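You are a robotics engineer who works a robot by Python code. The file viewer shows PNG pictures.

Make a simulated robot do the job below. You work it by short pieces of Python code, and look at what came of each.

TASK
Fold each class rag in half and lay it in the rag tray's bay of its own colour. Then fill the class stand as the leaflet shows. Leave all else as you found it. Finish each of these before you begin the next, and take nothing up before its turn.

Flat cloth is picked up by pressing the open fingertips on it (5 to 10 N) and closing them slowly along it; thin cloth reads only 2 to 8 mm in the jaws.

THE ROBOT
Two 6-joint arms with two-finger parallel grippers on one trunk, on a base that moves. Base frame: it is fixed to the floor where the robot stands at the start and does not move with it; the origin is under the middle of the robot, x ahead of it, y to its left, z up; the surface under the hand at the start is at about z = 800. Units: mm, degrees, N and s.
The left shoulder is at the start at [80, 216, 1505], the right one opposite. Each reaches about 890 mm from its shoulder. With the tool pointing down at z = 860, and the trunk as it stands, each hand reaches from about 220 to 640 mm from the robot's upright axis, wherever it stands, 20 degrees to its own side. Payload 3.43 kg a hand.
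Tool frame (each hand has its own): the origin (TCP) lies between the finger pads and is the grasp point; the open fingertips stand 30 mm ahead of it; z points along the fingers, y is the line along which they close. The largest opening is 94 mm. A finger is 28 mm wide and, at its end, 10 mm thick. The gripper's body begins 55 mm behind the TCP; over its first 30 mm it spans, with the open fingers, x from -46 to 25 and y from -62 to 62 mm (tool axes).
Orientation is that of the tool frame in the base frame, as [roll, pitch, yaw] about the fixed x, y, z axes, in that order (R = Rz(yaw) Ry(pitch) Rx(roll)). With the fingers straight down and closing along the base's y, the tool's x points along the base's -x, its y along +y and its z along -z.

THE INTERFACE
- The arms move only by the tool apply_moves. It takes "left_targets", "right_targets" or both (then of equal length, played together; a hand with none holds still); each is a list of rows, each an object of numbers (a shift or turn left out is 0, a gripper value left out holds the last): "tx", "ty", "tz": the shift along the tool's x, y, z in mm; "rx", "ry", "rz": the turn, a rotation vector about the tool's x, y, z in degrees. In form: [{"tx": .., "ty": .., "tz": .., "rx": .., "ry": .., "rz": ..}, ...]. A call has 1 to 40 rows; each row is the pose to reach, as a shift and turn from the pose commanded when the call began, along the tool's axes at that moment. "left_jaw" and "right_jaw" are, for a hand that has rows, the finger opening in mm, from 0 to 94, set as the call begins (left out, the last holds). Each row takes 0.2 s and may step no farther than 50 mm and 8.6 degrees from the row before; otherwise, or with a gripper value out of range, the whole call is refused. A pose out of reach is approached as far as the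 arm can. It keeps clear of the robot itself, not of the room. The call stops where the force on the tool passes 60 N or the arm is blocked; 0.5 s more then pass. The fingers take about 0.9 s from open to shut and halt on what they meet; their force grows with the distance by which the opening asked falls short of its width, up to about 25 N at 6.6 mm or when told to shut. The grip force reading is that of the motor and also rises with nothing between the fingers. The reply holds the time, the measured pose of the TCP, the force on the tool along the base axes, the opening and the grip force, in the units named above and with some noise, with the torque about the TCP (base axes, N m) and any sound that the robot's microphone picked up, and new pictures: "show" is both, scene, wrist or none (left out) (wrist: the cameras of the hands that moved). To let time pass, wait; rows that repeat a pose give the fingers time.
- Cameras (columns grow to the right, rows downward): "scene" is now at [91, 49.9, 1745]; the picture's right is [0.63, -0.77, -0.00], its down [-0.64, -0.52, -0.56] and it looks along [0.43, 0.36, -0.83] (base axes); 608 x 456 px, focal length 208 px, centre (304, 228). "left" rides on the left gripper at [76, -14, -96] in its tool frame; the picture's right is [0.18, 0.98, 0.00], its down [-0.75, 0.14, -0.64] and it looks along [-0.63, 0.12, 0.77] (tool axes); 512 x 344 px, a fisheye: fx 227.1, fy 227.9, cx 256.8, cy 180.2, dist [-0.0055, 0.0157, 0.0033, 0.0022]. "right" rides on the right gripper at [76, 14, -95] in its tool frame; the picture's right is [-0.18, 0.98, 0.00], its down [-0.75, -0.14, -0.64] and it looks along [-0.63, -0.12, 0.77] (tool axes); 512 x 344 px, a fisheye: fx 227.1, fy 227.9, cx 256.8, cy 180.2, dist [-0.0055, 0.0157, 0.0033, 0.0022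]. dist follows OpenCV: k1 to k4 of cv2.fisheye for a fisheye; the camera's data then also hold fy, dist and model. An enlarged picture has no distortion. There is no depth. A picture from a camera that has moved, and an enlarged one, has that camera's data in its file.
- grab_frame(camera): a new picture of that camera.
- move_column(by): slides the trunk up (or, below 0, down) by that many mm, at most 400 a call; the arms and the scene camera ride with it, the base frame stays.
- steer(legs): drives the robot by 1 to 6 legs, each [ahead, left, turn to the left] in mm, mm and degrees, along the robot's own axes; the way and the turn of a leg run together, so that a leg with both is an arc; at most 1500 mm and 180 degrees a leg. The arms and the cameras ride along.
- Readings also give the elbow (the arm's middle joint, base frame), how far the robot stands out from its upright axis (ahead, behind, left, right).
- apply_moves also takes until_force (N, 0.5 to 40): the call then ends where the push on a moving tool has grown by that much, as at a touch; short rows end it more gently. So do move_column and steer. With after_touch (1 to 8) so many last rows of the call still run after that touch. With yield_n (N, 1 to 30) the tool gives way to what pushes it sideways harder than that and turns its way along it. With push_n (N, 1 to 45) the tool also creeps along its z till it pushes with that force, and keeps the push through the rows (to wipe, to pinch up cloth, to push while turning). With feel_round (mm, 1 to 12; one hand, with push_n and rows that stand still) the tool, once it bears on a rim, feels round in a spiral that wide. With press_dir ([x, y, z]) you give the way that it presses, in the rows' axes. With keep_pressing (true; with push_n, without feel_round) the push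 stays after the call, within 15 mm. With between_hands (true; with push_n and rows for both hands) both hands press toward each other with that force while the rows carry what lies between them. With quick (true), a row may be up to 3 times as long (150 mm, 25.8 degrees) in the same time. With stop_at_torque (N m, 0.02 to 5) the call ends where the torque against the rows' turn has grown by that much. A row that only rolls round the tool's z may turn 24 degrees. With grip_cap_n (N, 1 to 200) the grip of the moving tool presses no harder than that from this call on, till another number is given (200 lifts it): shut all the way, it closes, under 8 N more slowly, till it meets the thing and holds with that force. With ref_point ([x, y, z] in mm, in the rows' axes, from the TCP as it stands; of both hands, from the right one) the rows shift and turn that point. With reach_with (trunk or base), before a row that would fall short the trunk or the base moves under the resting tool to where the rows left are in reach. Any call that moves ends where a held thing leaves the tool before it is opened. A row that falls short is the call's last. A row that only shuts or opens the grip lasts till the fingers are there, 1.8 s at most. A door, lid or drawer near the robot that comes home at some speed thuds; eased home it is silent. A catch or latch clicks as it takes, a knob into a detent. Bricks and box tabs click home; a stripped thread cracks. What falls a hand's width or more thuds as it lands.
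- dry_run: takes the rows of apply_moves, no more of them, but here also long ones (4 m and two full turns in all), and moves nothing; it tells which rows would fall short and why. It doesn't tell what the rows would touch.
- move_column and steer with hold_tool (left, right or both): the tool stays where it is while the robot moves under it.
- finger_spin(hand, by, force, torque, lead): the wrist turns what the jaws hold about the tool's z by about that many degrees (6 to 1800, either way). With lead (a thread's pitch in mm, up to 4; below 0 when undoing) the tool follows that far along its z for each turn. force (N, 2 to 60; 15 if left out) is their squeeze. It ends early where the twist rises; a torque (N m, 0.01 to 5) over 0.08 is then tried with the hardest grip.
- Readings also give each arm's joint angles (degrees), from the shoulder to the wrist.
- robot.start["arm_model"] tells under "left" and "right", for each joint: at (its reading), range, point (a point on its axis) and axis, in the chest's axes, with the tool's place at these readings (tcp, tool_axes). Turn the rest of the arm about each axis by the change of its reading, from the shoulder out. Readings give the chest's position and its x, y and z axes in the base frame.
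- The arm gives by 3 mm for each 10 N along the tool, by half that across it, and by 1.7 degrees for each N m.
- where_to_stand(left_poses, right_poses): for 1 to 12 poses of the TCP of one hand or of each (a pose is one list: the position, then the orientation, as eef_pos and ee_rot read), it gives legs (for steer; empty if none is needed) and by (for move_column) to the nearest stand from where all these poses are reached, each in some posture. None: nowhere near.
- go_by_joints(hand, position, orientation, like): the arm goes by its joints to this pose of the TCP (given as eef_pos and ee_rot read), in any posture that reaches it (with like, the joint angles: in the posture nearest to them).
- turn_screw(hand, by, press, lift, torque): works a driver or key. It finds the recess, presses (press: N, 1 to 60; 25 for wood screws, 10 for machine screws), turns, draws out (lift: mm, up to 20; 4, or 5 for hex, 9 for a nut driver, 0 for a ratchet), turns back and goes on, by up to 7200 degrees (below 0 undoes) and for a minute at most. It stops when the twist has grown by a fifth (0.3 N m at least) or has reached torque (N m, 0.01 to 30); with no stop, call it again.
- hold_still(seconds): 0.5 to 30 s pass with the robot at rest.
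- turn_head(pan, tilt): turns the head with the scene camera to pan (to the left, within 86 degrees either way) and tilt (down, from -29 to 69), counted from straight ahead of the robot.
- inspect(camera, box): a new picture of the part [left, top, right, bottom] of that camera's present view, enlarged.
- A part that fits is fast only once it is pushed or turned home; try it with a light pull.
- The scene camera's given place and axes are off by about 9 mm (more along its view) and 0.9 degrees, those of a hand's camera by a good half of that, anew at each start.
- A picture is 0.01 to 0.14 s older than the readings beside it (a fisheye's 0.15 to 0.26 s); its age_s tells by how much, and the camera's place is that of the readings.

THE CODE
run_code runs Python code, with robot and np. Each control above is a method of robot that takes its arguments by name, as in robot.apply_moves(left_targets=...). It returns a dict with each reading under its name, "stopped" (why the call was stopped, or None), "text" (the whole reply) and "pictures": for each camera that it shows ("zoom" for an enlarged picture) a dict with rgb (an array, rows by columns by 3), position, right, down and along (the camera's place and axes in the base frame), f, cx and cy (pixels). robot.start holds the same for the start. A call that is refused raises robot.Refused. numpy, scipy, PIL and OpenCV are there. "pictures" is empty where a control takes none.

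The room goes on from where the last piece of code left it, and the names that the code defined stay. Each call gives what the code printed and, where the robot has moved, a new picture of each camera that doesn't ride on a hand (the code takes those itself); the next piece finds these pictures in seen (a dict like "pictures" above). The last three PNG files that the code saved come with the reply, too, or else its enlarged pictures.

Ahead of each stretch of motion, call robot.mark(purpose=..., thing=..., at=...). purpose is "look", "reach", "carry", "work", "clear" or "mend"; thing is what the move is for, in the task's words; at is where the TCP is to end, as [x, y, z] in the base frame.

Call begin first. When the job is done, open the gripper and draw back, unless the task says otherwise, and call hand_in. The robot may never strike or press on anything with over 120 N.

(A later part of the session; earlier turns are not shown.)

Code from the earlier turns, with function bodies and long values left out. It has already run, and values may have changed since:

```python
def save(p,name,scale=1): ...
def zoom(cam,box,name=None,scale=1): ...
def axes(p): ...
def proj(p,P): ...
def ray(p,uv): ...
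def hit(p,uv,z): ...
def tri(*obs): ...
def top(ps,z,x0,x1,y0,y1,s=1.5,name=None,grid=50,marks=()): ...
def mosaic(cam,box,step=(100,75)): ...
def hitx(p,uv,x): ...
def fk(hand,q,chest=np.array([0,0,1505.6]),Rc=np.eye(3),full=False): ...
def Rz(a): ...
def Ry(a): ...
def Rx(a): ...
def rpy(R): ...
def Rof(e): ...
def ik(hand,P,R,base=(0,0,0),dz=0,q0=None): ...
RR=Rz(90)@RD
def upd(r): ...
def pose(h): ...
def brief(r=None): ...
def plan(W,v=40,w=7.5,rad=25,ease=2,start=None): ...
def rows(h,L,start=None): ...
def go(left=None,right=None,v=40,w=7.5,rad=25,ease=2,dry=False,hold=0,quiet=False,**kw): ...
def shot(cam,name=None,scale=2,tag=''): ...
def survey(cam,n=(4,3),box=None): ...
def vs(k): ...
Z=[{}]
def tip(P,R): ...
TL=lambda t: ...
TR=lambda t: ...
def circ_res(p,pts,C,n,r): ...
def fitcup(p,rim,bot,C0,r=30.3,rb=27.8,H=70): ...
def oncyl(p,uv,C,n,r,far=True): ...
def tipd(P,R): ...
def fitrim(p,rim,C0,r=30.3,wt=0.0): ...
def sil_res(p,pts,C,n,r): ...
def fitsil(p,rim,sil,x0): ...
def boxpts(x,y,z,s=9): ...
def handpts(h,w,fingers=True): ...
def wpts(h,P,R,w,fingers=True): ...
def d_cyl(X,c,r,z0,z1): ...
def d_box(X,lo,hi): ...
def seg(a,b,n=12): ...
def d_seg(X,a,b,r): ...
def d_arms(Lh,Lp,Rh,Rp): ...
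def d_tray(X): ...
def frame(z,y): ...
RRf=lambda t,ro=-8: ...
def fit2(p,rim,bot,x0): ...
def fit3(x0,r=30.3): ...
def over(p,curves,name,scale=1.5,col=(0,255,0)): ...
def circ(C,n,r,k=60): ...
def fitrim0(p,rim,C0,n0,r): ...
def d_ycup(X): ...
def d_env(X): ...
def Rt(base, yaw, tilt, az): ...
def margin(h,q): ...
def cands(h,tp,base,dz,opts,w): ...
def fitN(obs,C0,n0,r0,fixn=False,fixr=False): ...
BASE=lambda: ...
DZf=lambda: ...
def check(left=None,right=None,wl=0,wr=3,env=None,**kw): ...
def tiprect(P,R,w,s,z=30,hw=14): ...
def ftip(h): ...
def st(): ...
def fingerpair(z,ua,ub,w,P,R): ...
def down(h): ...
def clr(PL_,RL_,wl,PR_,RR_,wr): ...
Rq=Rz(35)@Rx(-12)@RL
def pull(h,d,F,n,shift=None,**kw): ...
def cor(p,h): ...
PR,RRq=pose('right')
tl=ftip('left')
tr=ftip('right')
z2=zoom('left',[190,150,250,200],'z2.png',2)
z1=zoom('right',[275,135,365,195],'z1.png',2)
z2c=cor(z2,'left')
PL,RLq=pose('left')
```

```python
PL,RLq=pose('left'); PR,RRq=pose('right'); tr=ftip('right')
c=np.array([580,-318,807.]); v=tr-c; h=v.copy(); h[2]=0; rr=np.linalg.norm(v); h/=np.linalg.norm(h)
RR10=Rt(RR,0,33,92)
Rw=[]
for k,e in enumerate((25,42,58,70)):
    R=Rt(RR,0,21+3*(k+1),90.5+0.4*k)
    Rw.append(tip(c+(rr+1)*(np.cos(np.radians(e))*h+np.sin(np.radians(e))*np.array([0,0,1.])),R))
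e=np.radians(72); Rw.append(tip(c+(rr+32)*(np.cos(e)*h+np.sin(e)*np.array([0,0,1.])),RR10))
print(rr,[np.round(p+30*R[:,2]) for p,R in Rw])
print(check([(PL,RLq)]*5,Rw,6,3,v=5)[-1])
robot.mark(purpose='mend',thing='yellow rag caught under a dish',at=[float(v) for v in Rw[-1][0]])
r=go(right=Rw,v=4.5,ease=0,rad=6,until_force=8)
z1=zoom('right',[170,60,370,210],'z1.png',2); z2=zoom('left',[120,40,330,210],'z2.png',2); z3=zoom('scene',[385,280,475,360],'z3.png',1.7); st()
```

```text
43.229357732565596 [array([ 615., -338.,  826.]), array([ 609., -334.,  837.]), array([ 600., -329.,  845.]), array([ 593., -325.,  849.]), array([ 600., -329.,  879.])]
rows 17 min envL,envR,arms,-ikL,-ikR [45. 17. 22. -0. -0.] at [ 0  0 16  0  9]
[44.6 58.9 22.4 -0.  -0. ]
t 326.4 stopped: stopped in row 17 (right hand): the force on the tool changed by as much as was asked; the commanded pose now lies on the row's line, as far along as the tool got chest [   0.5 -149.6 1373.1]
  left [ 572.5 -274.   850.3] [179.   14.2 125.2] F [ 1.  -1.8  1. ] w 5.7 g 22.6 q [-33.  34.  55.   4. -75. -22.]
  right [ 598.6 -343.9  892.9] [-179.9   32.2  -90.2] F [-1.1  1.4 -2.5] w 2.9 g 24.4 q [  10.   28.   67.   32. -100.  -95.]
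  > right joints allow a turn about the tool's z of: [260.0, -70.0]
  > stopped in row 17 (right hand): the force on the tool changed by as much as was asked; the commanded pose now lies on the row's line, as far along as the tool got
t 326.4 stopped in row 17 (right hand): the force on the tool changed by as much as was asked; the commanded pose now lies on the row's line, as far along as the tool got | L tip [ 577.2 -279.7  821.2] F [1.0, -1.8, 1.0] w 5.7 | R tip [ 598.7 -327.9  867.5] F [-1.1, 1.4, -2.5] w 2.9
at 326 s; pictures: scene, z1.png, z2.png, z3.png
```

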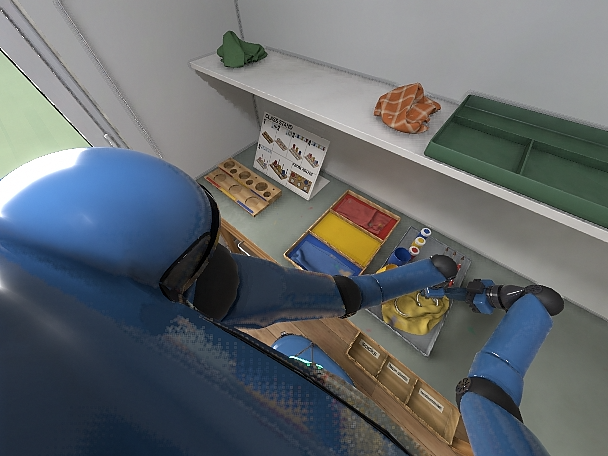

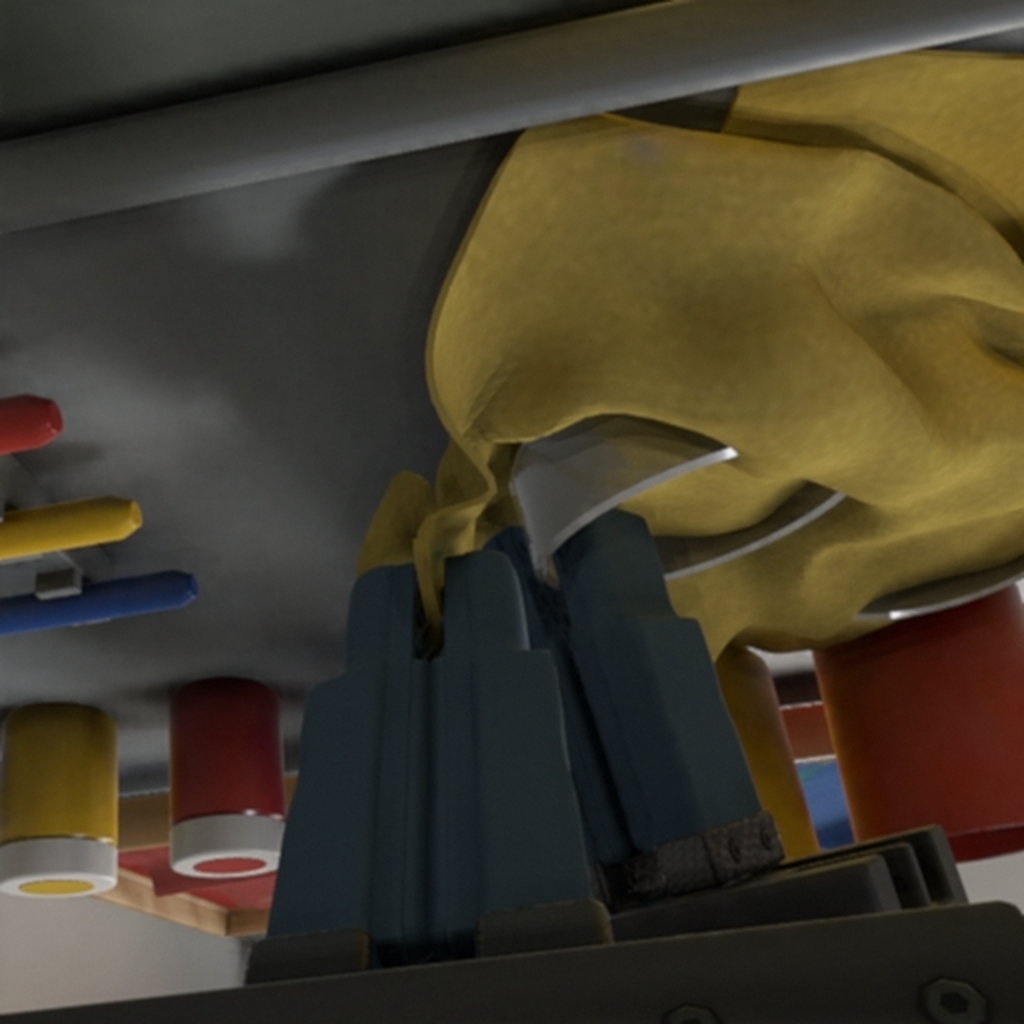

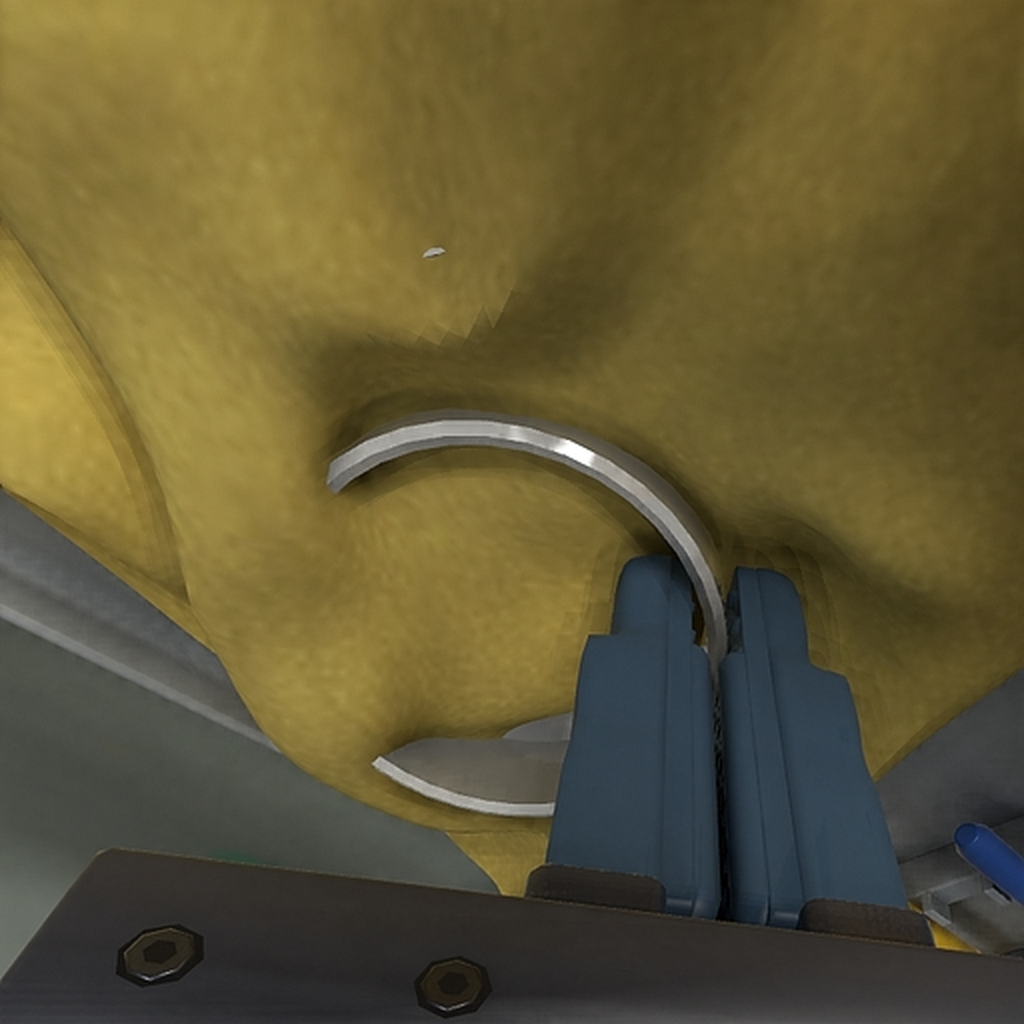

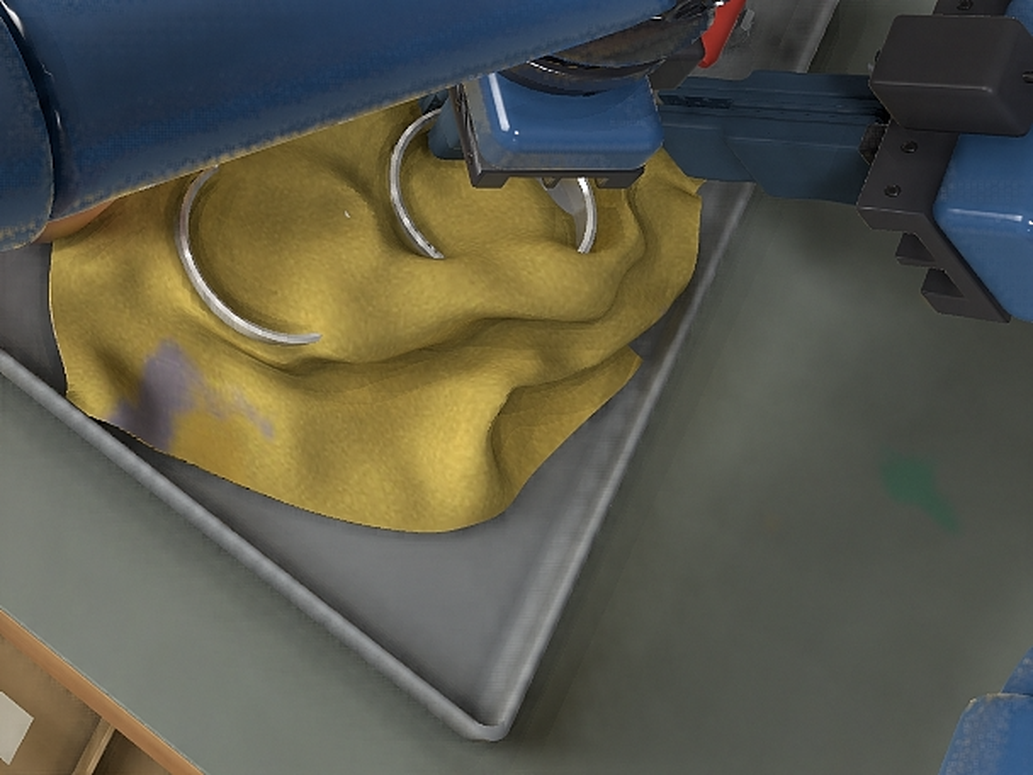

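```python
PL,RLq=pose('left'); tl=ftip('left')
RR11=Rt(RR,0,33,90)
Rw=[tip([607,-330,845],RR11),tip([613,-329,818],RR11)]
Lw=[tip(tl+np.array([-2,1,-1.5]),Rq),tip([572,-277,818],Rq)]
print(check(Lw,Rw,6,3,v=14)[-1])
robot.mark(purpose='mend',thing='yellow rag caught under a dish',at=[float(v) for v in Rw[-1][0]])
r=go(left=Lw,right=Rw,v=14,ease=1,rad=12)
r=go(right=[tip([613,-330,820],RR11),tip([613,-338,838],RR11),tip([612,-322,845],RR11)],v=9,ease=1,right_jaw=26,rad=8)
z1=zoom('right',[190,80,350,200],'z1.png',2); z2=zoom('left',[120,40,330,210],'z2.png',2)
z1c=cor(z1,'right'); top([z1c],808,530,670,-380,-240,s=6,name='t1.png',grid=10); st()
```

```text
rows 6 min envL,envR,arms,-ikL,-ikR [45. 19. 29. -0. -0.] at [5 5 0 4 3]
[44.8 18.8 31.9 -0.  -0. ]
t 327.8 stopped: None chest [  -0.  -149.5 1373.2]
  left [ 567.6 -271.5  847.5] [179.7  11.8 125.2] F [ 3.1 -1.  -1.1] w 5.6 g 23.0 q [-33.  35.  53.   4. -77. -22.]
  right [ 612.1 -346.5  844. ] [179.9  33.2 -90. ] F [-3.   0.   3.4] w 2.8 g 25.1 q [  10.   33.   50.   33.  -90. -102.]
  > left joints allow a turn about the tool's z of: [150.0, -190.0]
  > right joints allow a turn about the tool's z of: [270.0, -70.0]
t 329.4 stopped: None chest [   0.3 -149.7 1373.1]
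  left [ 567.3 -271.5  847.5] [179.8  11.8 124.9] F [ 0.5 -0.4 -0.5] w 5.6 g 23.1 q [-33.  35.  53.   4. -77. -22.]
  right [ 613.1 -337.5  871.3] [179.8  33.1 -89.9] F [0.1 0.7 0.5] w 26.1 g 0.0 q [  9.  32.  57.  33. -94. -98.]
  > right joints allow a turn about the tool's z of: [270.0, -70.0]
t 329.4 None | L tip [ 570.9 -276.5  818.1] F [0.5, -0.4, -0.5] w 5.6 | R tip [ 613.  -321.1  846.2] F [0.1, 0.7, 0.5] w 26.1
at 329 s; pictures: scene, z1.png, z2.png, t1.png
```

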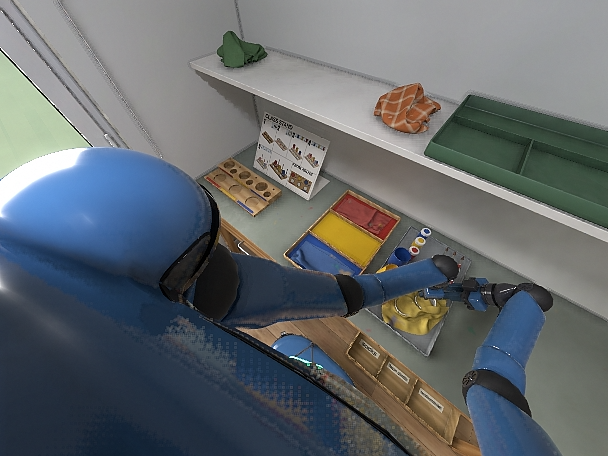

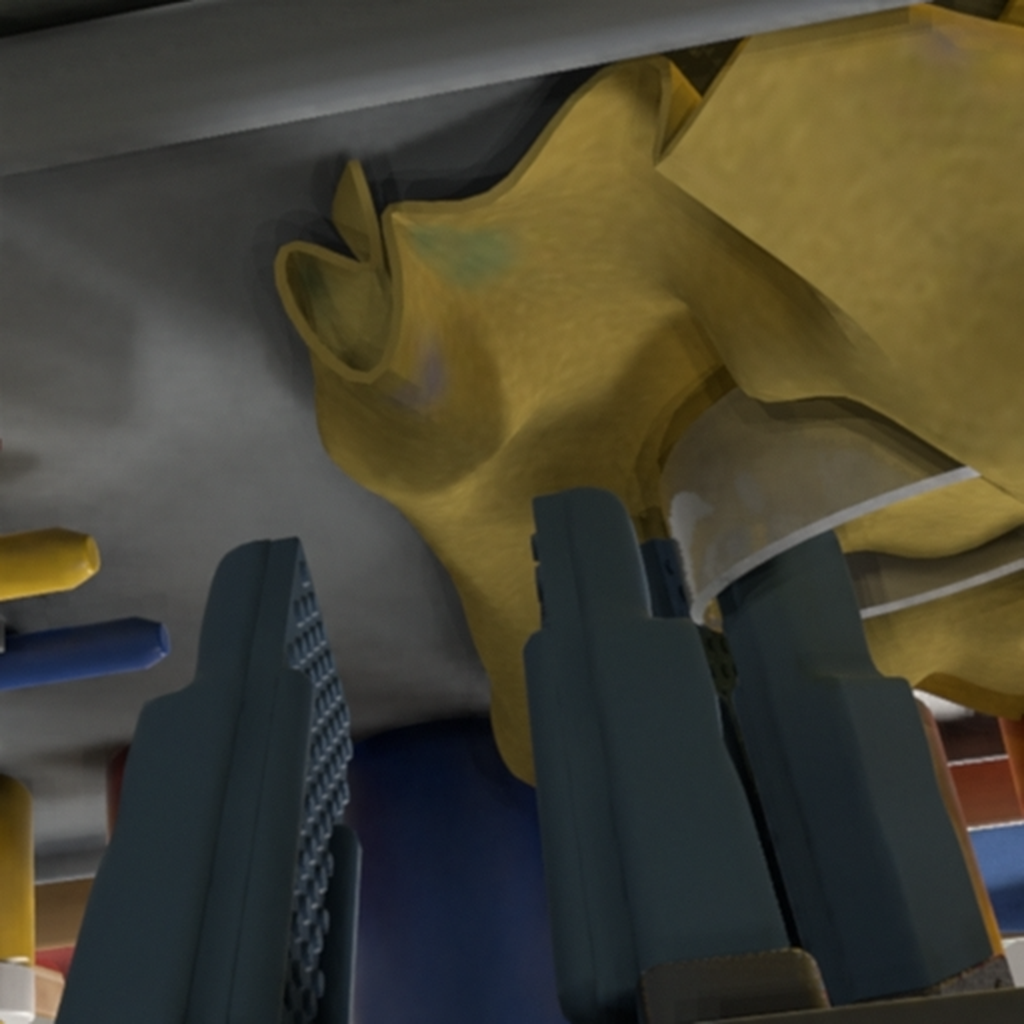

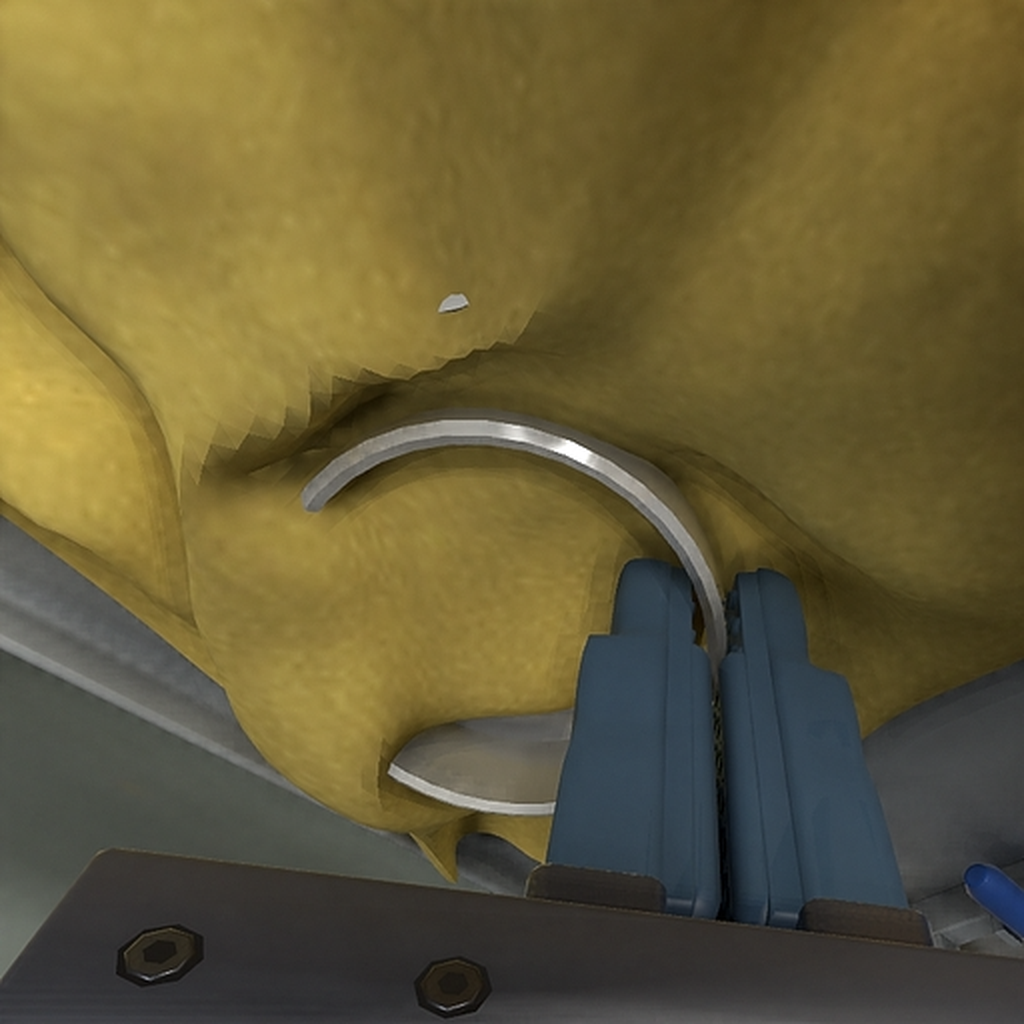

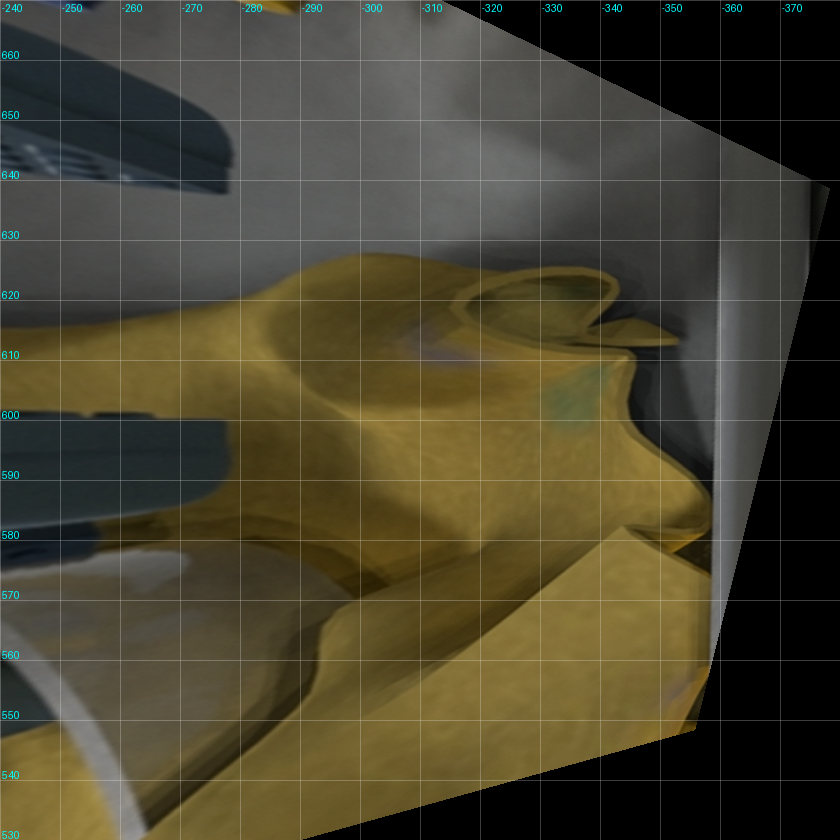

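```python
PL,RLq=pose('left')
RR12=Rt(RR,0,35,90)
Rw=[tip([619,-300,833],RR12),tip([620,-292,819],RR12)]
print(check([(PL,RLq)]*2,Rw,6,28,v=10)[-1], clr(PL,RLq,6,*tip([620,-292,813],RR12),28))
robot.mark(purpose='reach',thing='yellow rag, far edge',at=[float(v) for v in tip([620,-292,813],RR12)[0]])
r=go(right=Rw,v=10,ease=1,right_jaw=29,rad=8,until_force=8)
r=upd(robot.apply_moves(right_targets=Z*5,push_n=6,press_dir=down('right'))); st()
z0=zoom('right',[205,100,305,200],'z0.png',1.5)
r=upd(robot.apply_moves(right_targets=Z*2,right_jaw=0,grip_cap_n=7,push_n=5,press_dir=down('right'))); st()
z1=zoom('right',[205,100,305,200],'z1.png',1.5)
```

```text
rows 7 min envL,envR,arms,-ikL,-ikR [45.  2.  8. -0. -0.] at [0 6 6 0 4]
[45.   2.4  7.7 -0.  -0. ] {'ik': (0, 0), 'elbow': (53, 45), 'env': (45, -2), 'arms': 7, 'zmin': (815, 805)}
t 331.5 stopped: None chest [   0.5 -149.5 1373.1]
  left [ 567.4 -271.4  847.4] [179.8  11.8 124.9] F [-0.5 -0.1 -1.5] w 5.6 g 22.5 q [-33.  35.  53.   4. -77. -22.]
  right [ 620.1 -310.   840.4] [-179.8   34.8  -89.7] F [0.5 0.5 0.1] w 29.0 g 0.1 q [   7.   34.   48.   35.  -87. -100.]
  > right joints allow a turn about the tool's z of: [270.0, -70.0]
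t 332.7 None | L tip [ 570.4 -275.6  817.7] F [-0.5, 0.6, 0.1] w 5.6 | R tip [ 621.2 -292.5  815. ] F [-0.4, 0.7, 5.6] w 29.1
t 335.5 None | L tip [ 572.3 -276.7  818. ] F [4.8, -0.4, -0.9] w 5.6 | R tip [ 619.9 -292.8  814.9] F [-3.0, 0.1, 4.3] w 4.8
at 336 s; pictures: scene, z0.png, z1.png
```

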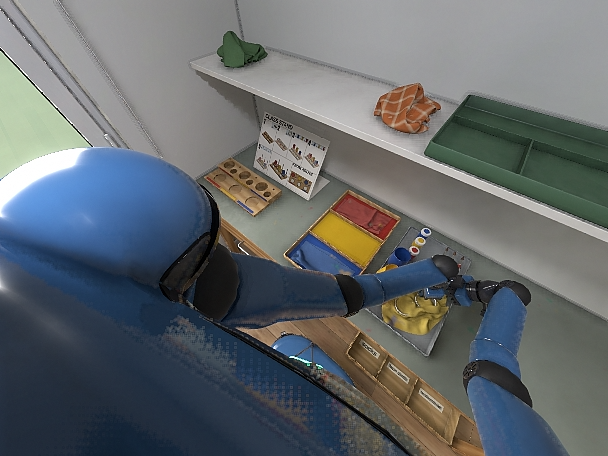

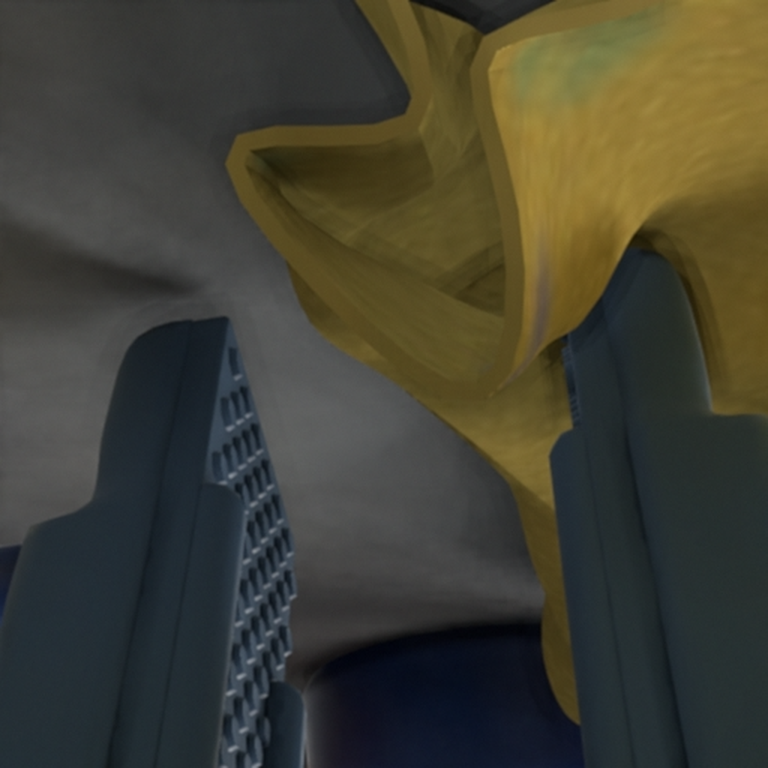

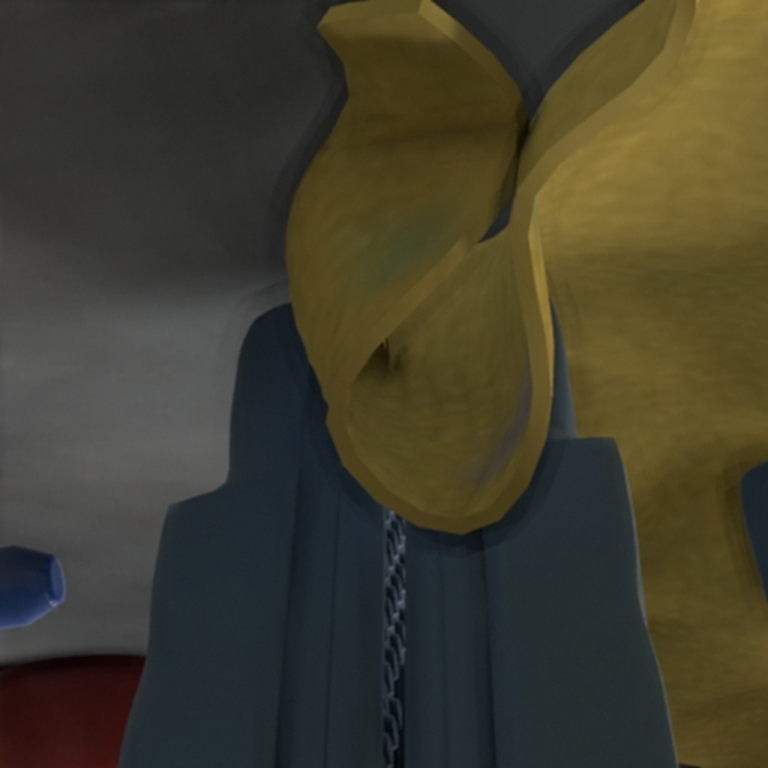

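```python
PL,RLq=pose('left'); PR,RRq=pose('right')
tl=ftip('left'); tr=ftip('right')
robot.mark(purpose='mend',thing='yellow rag caught under a dish',at=[float(v) for v in tip(tr+np.array([9,-3,5]),RRq)[0]])
r=go(right=[tip(tr+np.array([0,0,4.5]),RRq)],v=2,ease=0,right_jaw=0,grip_cap_n=20,hold=1)
tl=ftip('left'); tr=ftip('right')
r=go(left=[tip(tl+np.array([-17,3,0]),RLq)],right=[tip(tr+np.array([9,-2,1]),RRq)],v=1.8,ease=0,until_force=13)
z1=zoom('right',[190,80,370,210],'z1.png',2); z2=zoom('left',[120,40,330,210],'z2.png',2); z3=zoom('scene',[385,280,475,360],'z3.png',1.7); st()
```

```text
t 336.4 stopped: None chest [   0.3 -149.6 1373.1]
  left [ 569.  -270.9  847.8] [179.5  12.  125. ] F [ 5.1 -0.6 -1.1] w 5.6 g 23.0 q [-33.  35.  53.   4. -76. -22.]
  right [ 618.  -309.4  841.8] [179.9  35.1 -89.9] F [-4.5  0.2  2. ] w 2.4 g 24.8 q [   7.   34.   47.   35.  -87. -101.]
  > right joints allow a turn about the tool's z of: [270.0, -70.0]
t 339.2 stopped: stopped in row 10 (left hand): the force on the tool changed by as much as was asked; the commanded pose now lies on the row's line, as far along as the tool got chest [   0.1 -149.7 1373.2]
  left [ 561.9 -267.8  849. ] [178.2  13.  126. ] F [ 7.9 -0.4 -1.4] w 5.5 g 22.7 q [-34.  32.  59.   3. -77. -20.]
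  right [ 617.3 -311.6  840.7] [178.2  34.8 -90.6] F [-8.1  0.3  2.8] w 3.0 g 25.0 q [   7.   35.   45.   34.  -87. -100.]
  > left joints allow a turn about the tool's z of: [150.0, -190.0]
  > right joints allow a turn about the tool's z of: [270.0, -70.0]
  > stopped in row 10 (left hand): the force on the tool changed by as much as was asked; the commanded pose now lies on the row's line, as far along as the tool got
t 339.2 stopped in row 10 (left hand): the force on the tool changed by as much as was asked; the commanded pose now lies on the row's line, as far along as the tool got | L tip [ 566.6 -272.7  819.8] F [7.9, -0.4, -1.4] w 5.5 | R tip [ 616.5 -294.5  816.1] F [-8.1, 0.3, 2.8] w 3.0
at 339 s; pictures: scene, z1.png, z2.png, z3.png
```

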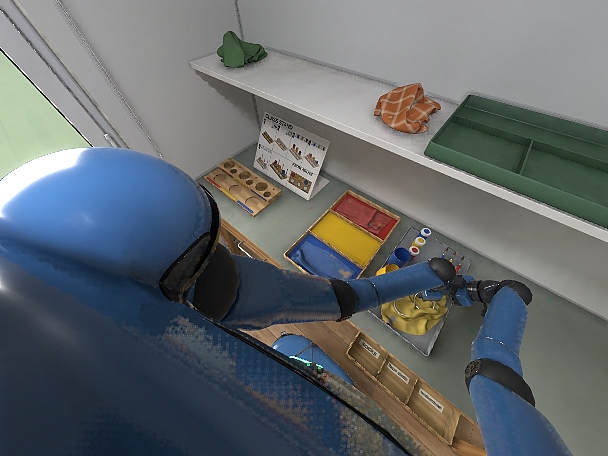

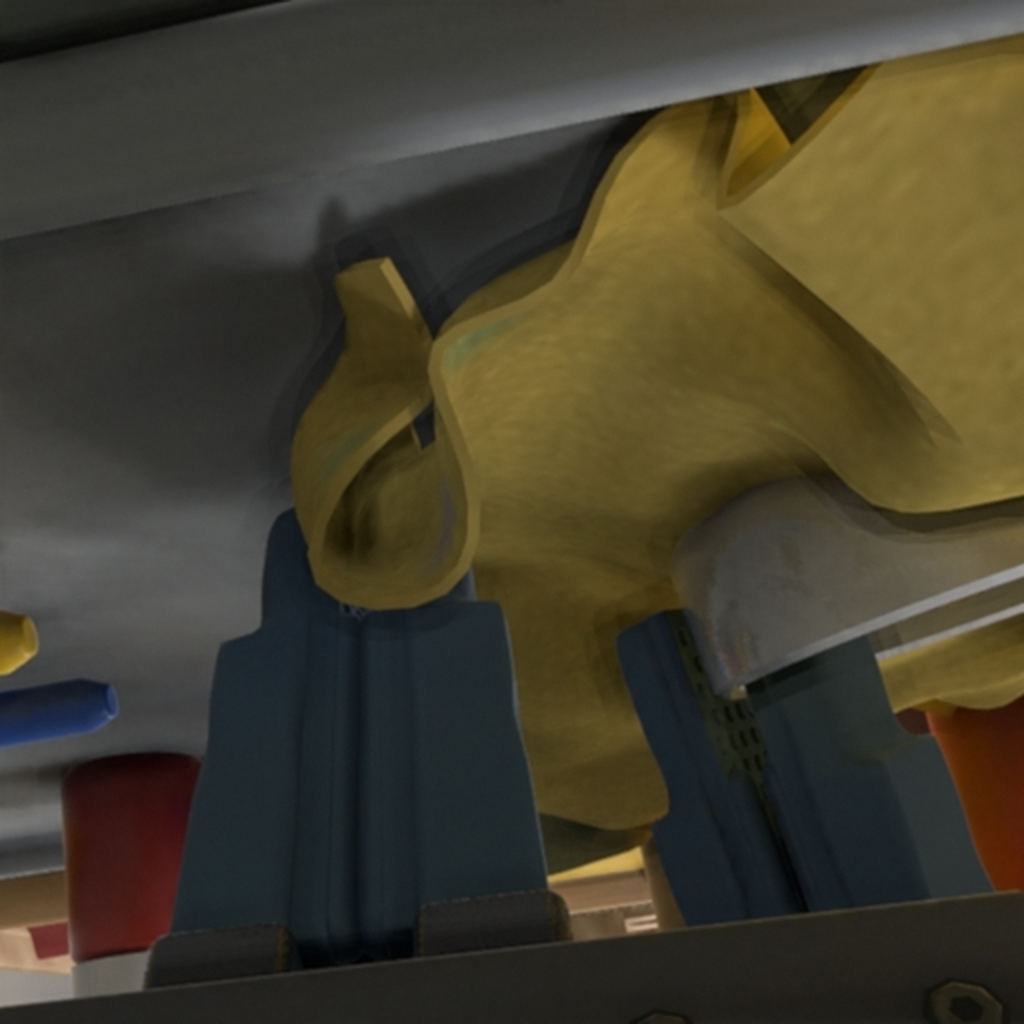

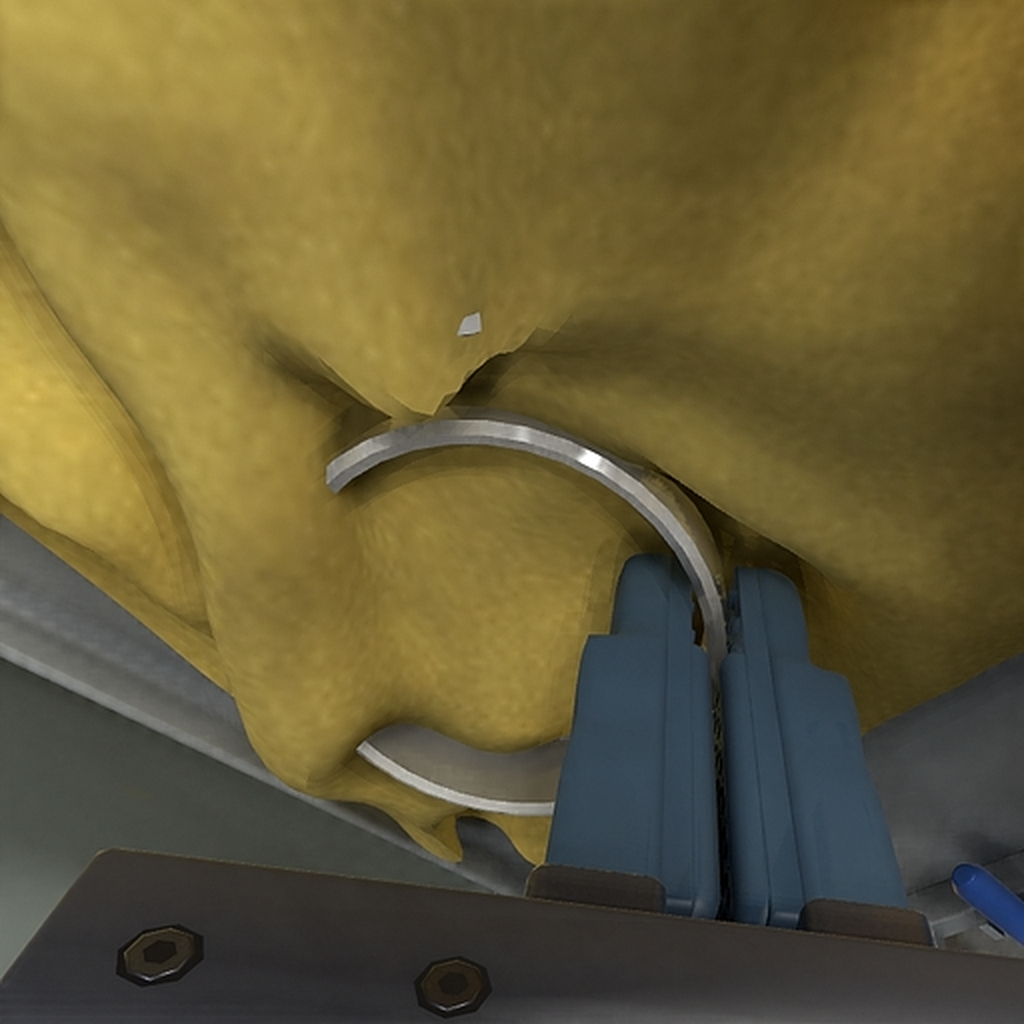

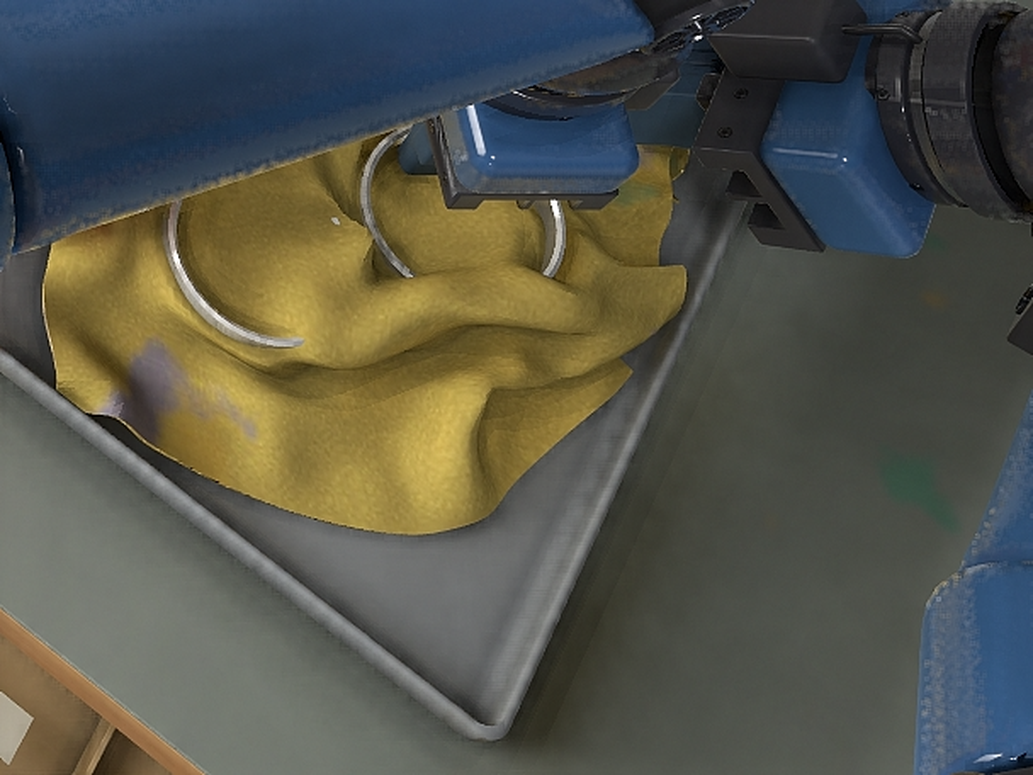

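```python
PL,RLq=pose('left'); PR,RRq=pose('right'); tr=ftip('right')
RR13=Rt(RR,0,38,90)
Rw=[tip([614,-298,828],Rt(RR,0,36,90)),tip([606,-305,843],RR13),tip([599,-311,856],RR13),tip([597,-316,882],RR13)]
print(check([(PL,RLq)]*4,Rw,6,3,v=5)[:,2].round())
robot.mark(purpose='mend',thing='yellow rag caught under a dish',at=[float(v) for v in Rw[-1][0]])
r=go(right=Rw,v=4.5,ease=0,rad=6,until_force=9)
z1=zoom('right',[190,60,390,210],'z1.png',2); z2=zoom('left',[120,40,330,210],'z2.png',2); z3=zoom('scene',[385,280,475,360],'z3.png',1.7); st()
```

```text
rows 17 min envL,envR,arms,-ikL,-ikR [43. 14. 19. -0. -0.] at [ 0  0  0  0 15]
[19. 20. 22. 22. 23. 24. 24. 26. 27. 28. 29. 27. 25. 23. 21. 20. 19.]
t 342.6 stopped: stopped in row 15 (right hand): the force on the tool changed by as much as was asked; the commanded pose now lies on the row's line, as far along as the tool got chest [   0.4 -149.5 1373.6]
  left [ 562.4 -269.6  854.1] [178.4  14.  125.6] F [ 1.7 -1.6  2.4] w 5.7 g 22.7 q [-34.  32.  60.   3. -78. -21.]
  right [ 598.4 -327.1  883.6] [-178.8   37.7  -89.4] F [-1.8  1.6 -2.5] w 2.5 g 25.2 q [ 10.  28.  64.  38. -97. -97.]
  > right joints allow a turn about the tool's z of: [260.0, -70.0]
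  > stopped in row 15 (right hand): the force on the tool changed by as much as was asked; the commanded pose now lies on the row's line, as far along as the tool got
t 342.6 stopped in row 15 (right hand): the force on the tool changed by as much as was asked; the commanded pose now lies on the row's line, as far along as the tool got | L tip [ 567.3 -275.   825. ] F [1.7, -1.6, 2.4] w 5.7 | R tip [ 598.8 -308.8  859.9] F [-1.8, 1.6, -2.5] w 2.5
at 343 s; pictures: scene, z1.png, z2.png, z3.png
```

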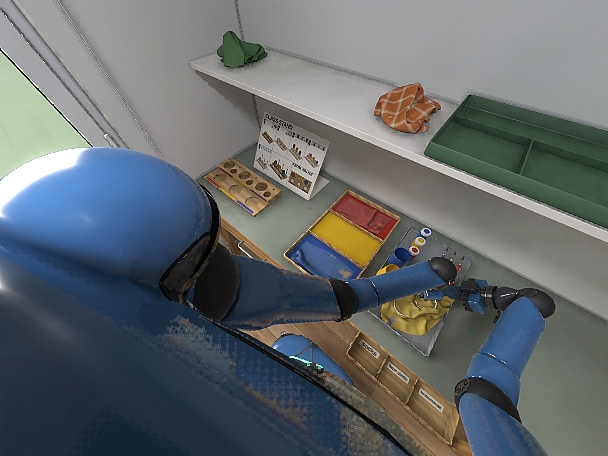

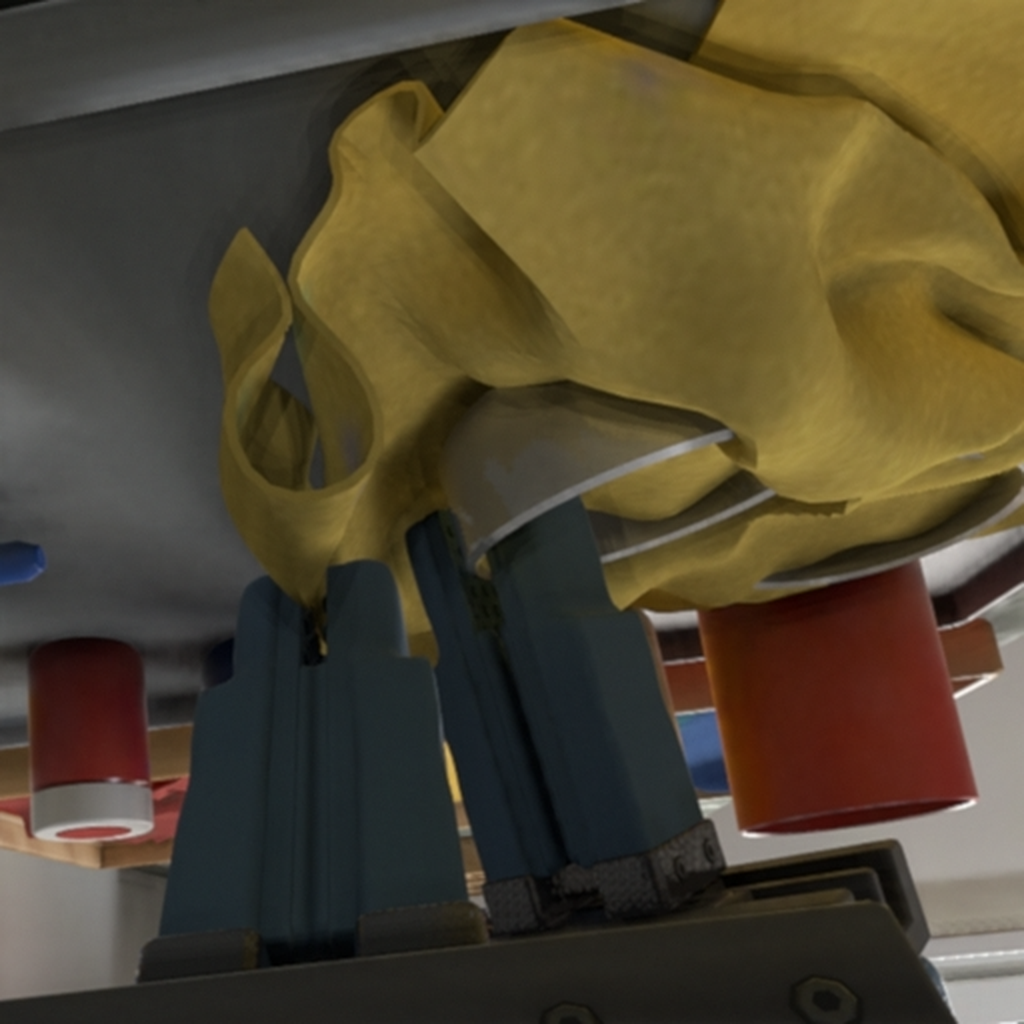

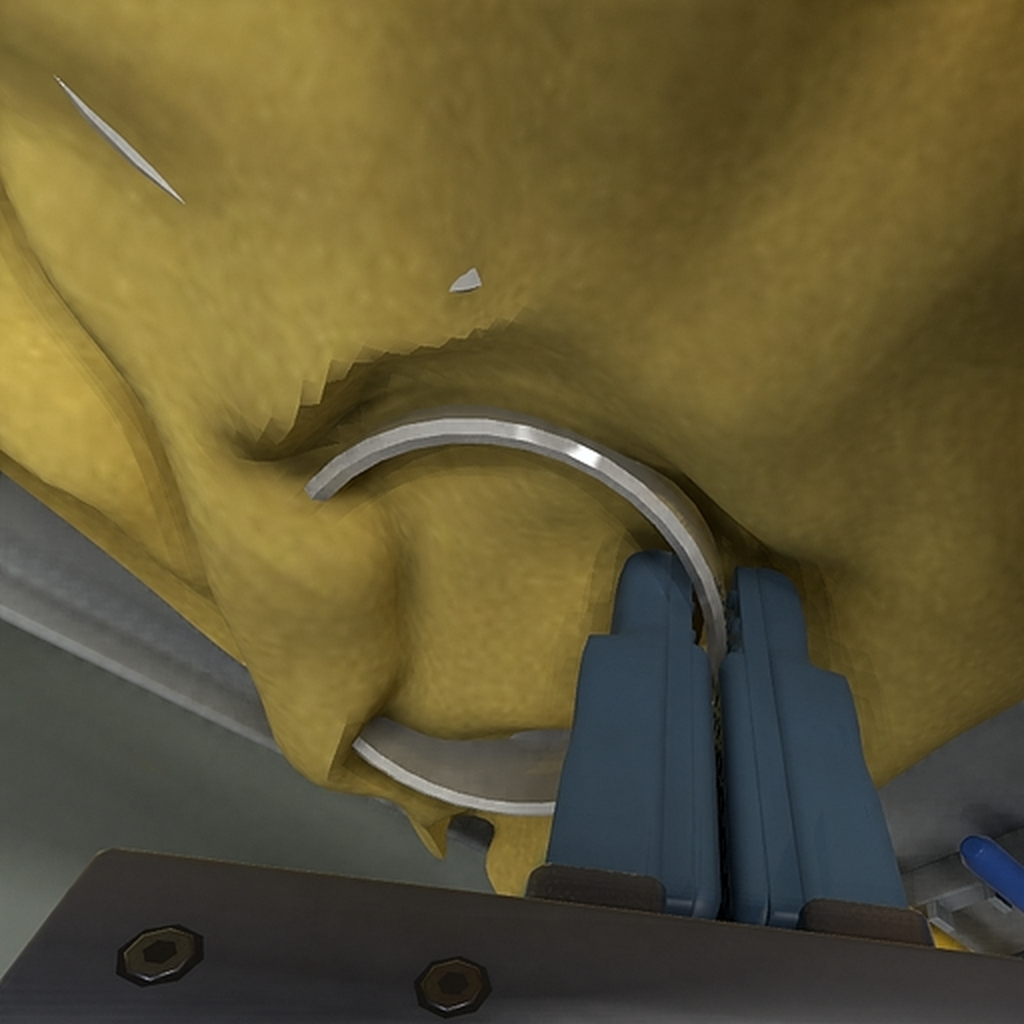

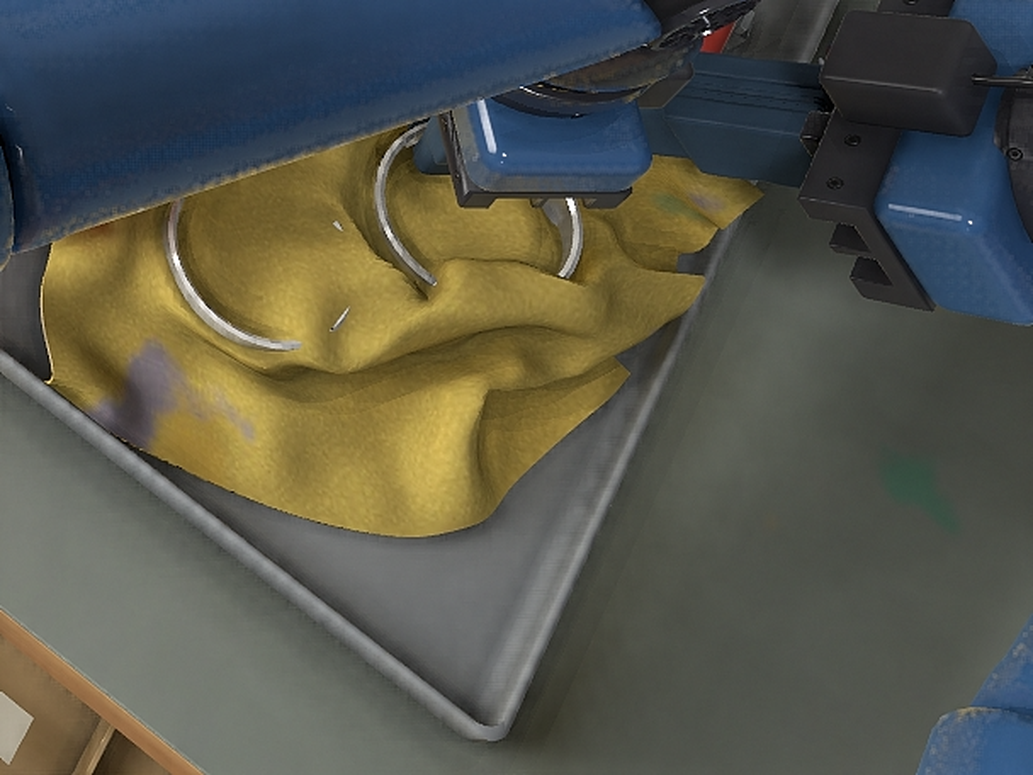

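```python
PL,RLq=pose('left'); PR,RRq=pose('right'); tr=ftip('right'); tl=ftip('left')
robot.mark(purpose='clear',thing='dish steadied under the yellow rag',at=[float(v) for v in tip([556,-272,858],Rq)[0]])
r=go(left=[tip([566,-274,817.5],Rq)],right=[tip([598,-309,847],RR13)],v=7,ease=1)
Lw=[tip([566,-274,818.5],Rq),tip([563,-269,840],Rq),tip([563,-258,862],Rq)]
print(check(Lw,[pose('right')]*3,16,3,v=8)[:,2].round())
r=upd(robot.apply_moves(left_targets=Z,left_jaw=17)); st()
r=go(left=Lw[1:],v=10,ease=1,rad=8)
z1=zoom('right',[190,60,390,210],'z1.png',2); z2=zoom('left',[150,60,330,210],'z2.png',2); z3=zoom('scene',[385,280,475,360],'z3.png',1.7); st()
```

```text
t 343.7 stopped: None chest [   0.1 -149.4 1373.6]
  left [ 560.8 -271.   847.8] [-180.    11.9  125. ] F [ 1.2 -2.2  1.8] w 5.7 g 23.2 q [-34.  34.  55.   4. -78. -22.]
  right [ 598.2 -326.7  870.5] [-179.4   38.2  -89.8] F [-1.1  1.9 -0.9] w 2.5 g 25.3 q [ 10.  29.  61.  38. -95. -98.]
  > left joints allow a turn about the tool's z of: [150.0, -190.0]
  > right joints allow a turn about the tool's z of: [270.0, -70.0]
rows 9 min envL,envR,arms,-ikL,-ikR [45. 42. 23. -0. -0.] at [1 0 0 8 0]
[23. 23. 24. 26. 27. 28. 30. 33. 34.]
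t 344.5 None | L tip [ 563.8 -274.6  816.6] F [0.7, 0.0, 0.6] w 16.5 | R tip [ 598.2 -309.   848.5] F [0.0, 1.1, -0.4] w 2.5
t 346.1 stopped: None chest [   0.2 -149.3 1373.6]
  left [ 560.9 -253.3  890.4] [-180.    11.9  125. ] F [ 0.3 -0.2 -0.3] w 16.5 g 0.0 q [-32.  31.  68.   5. -88. -23.]
  right [ 598.2 -327.3  872.1] [180.   37.8 -90.1] F [-0.1  1.1 -0.3] w 1.8 g 24.6 q [ 10.  29.  60.  37. -95. -98.]
  > left joints allow a turn about the tool's z of: [150.0, -190.0]
t 346.1 None | L tip [ 564.4 -258.4  861. ] F [0.3, -0.2, -0.3] w 16.5 | R tip [ 598.2 -308.9  848.4] F [-0.1, 1.1, -0.3] w 1.8
at 346 s; pictures: scene, z1.png, z2.png, z3.png
```

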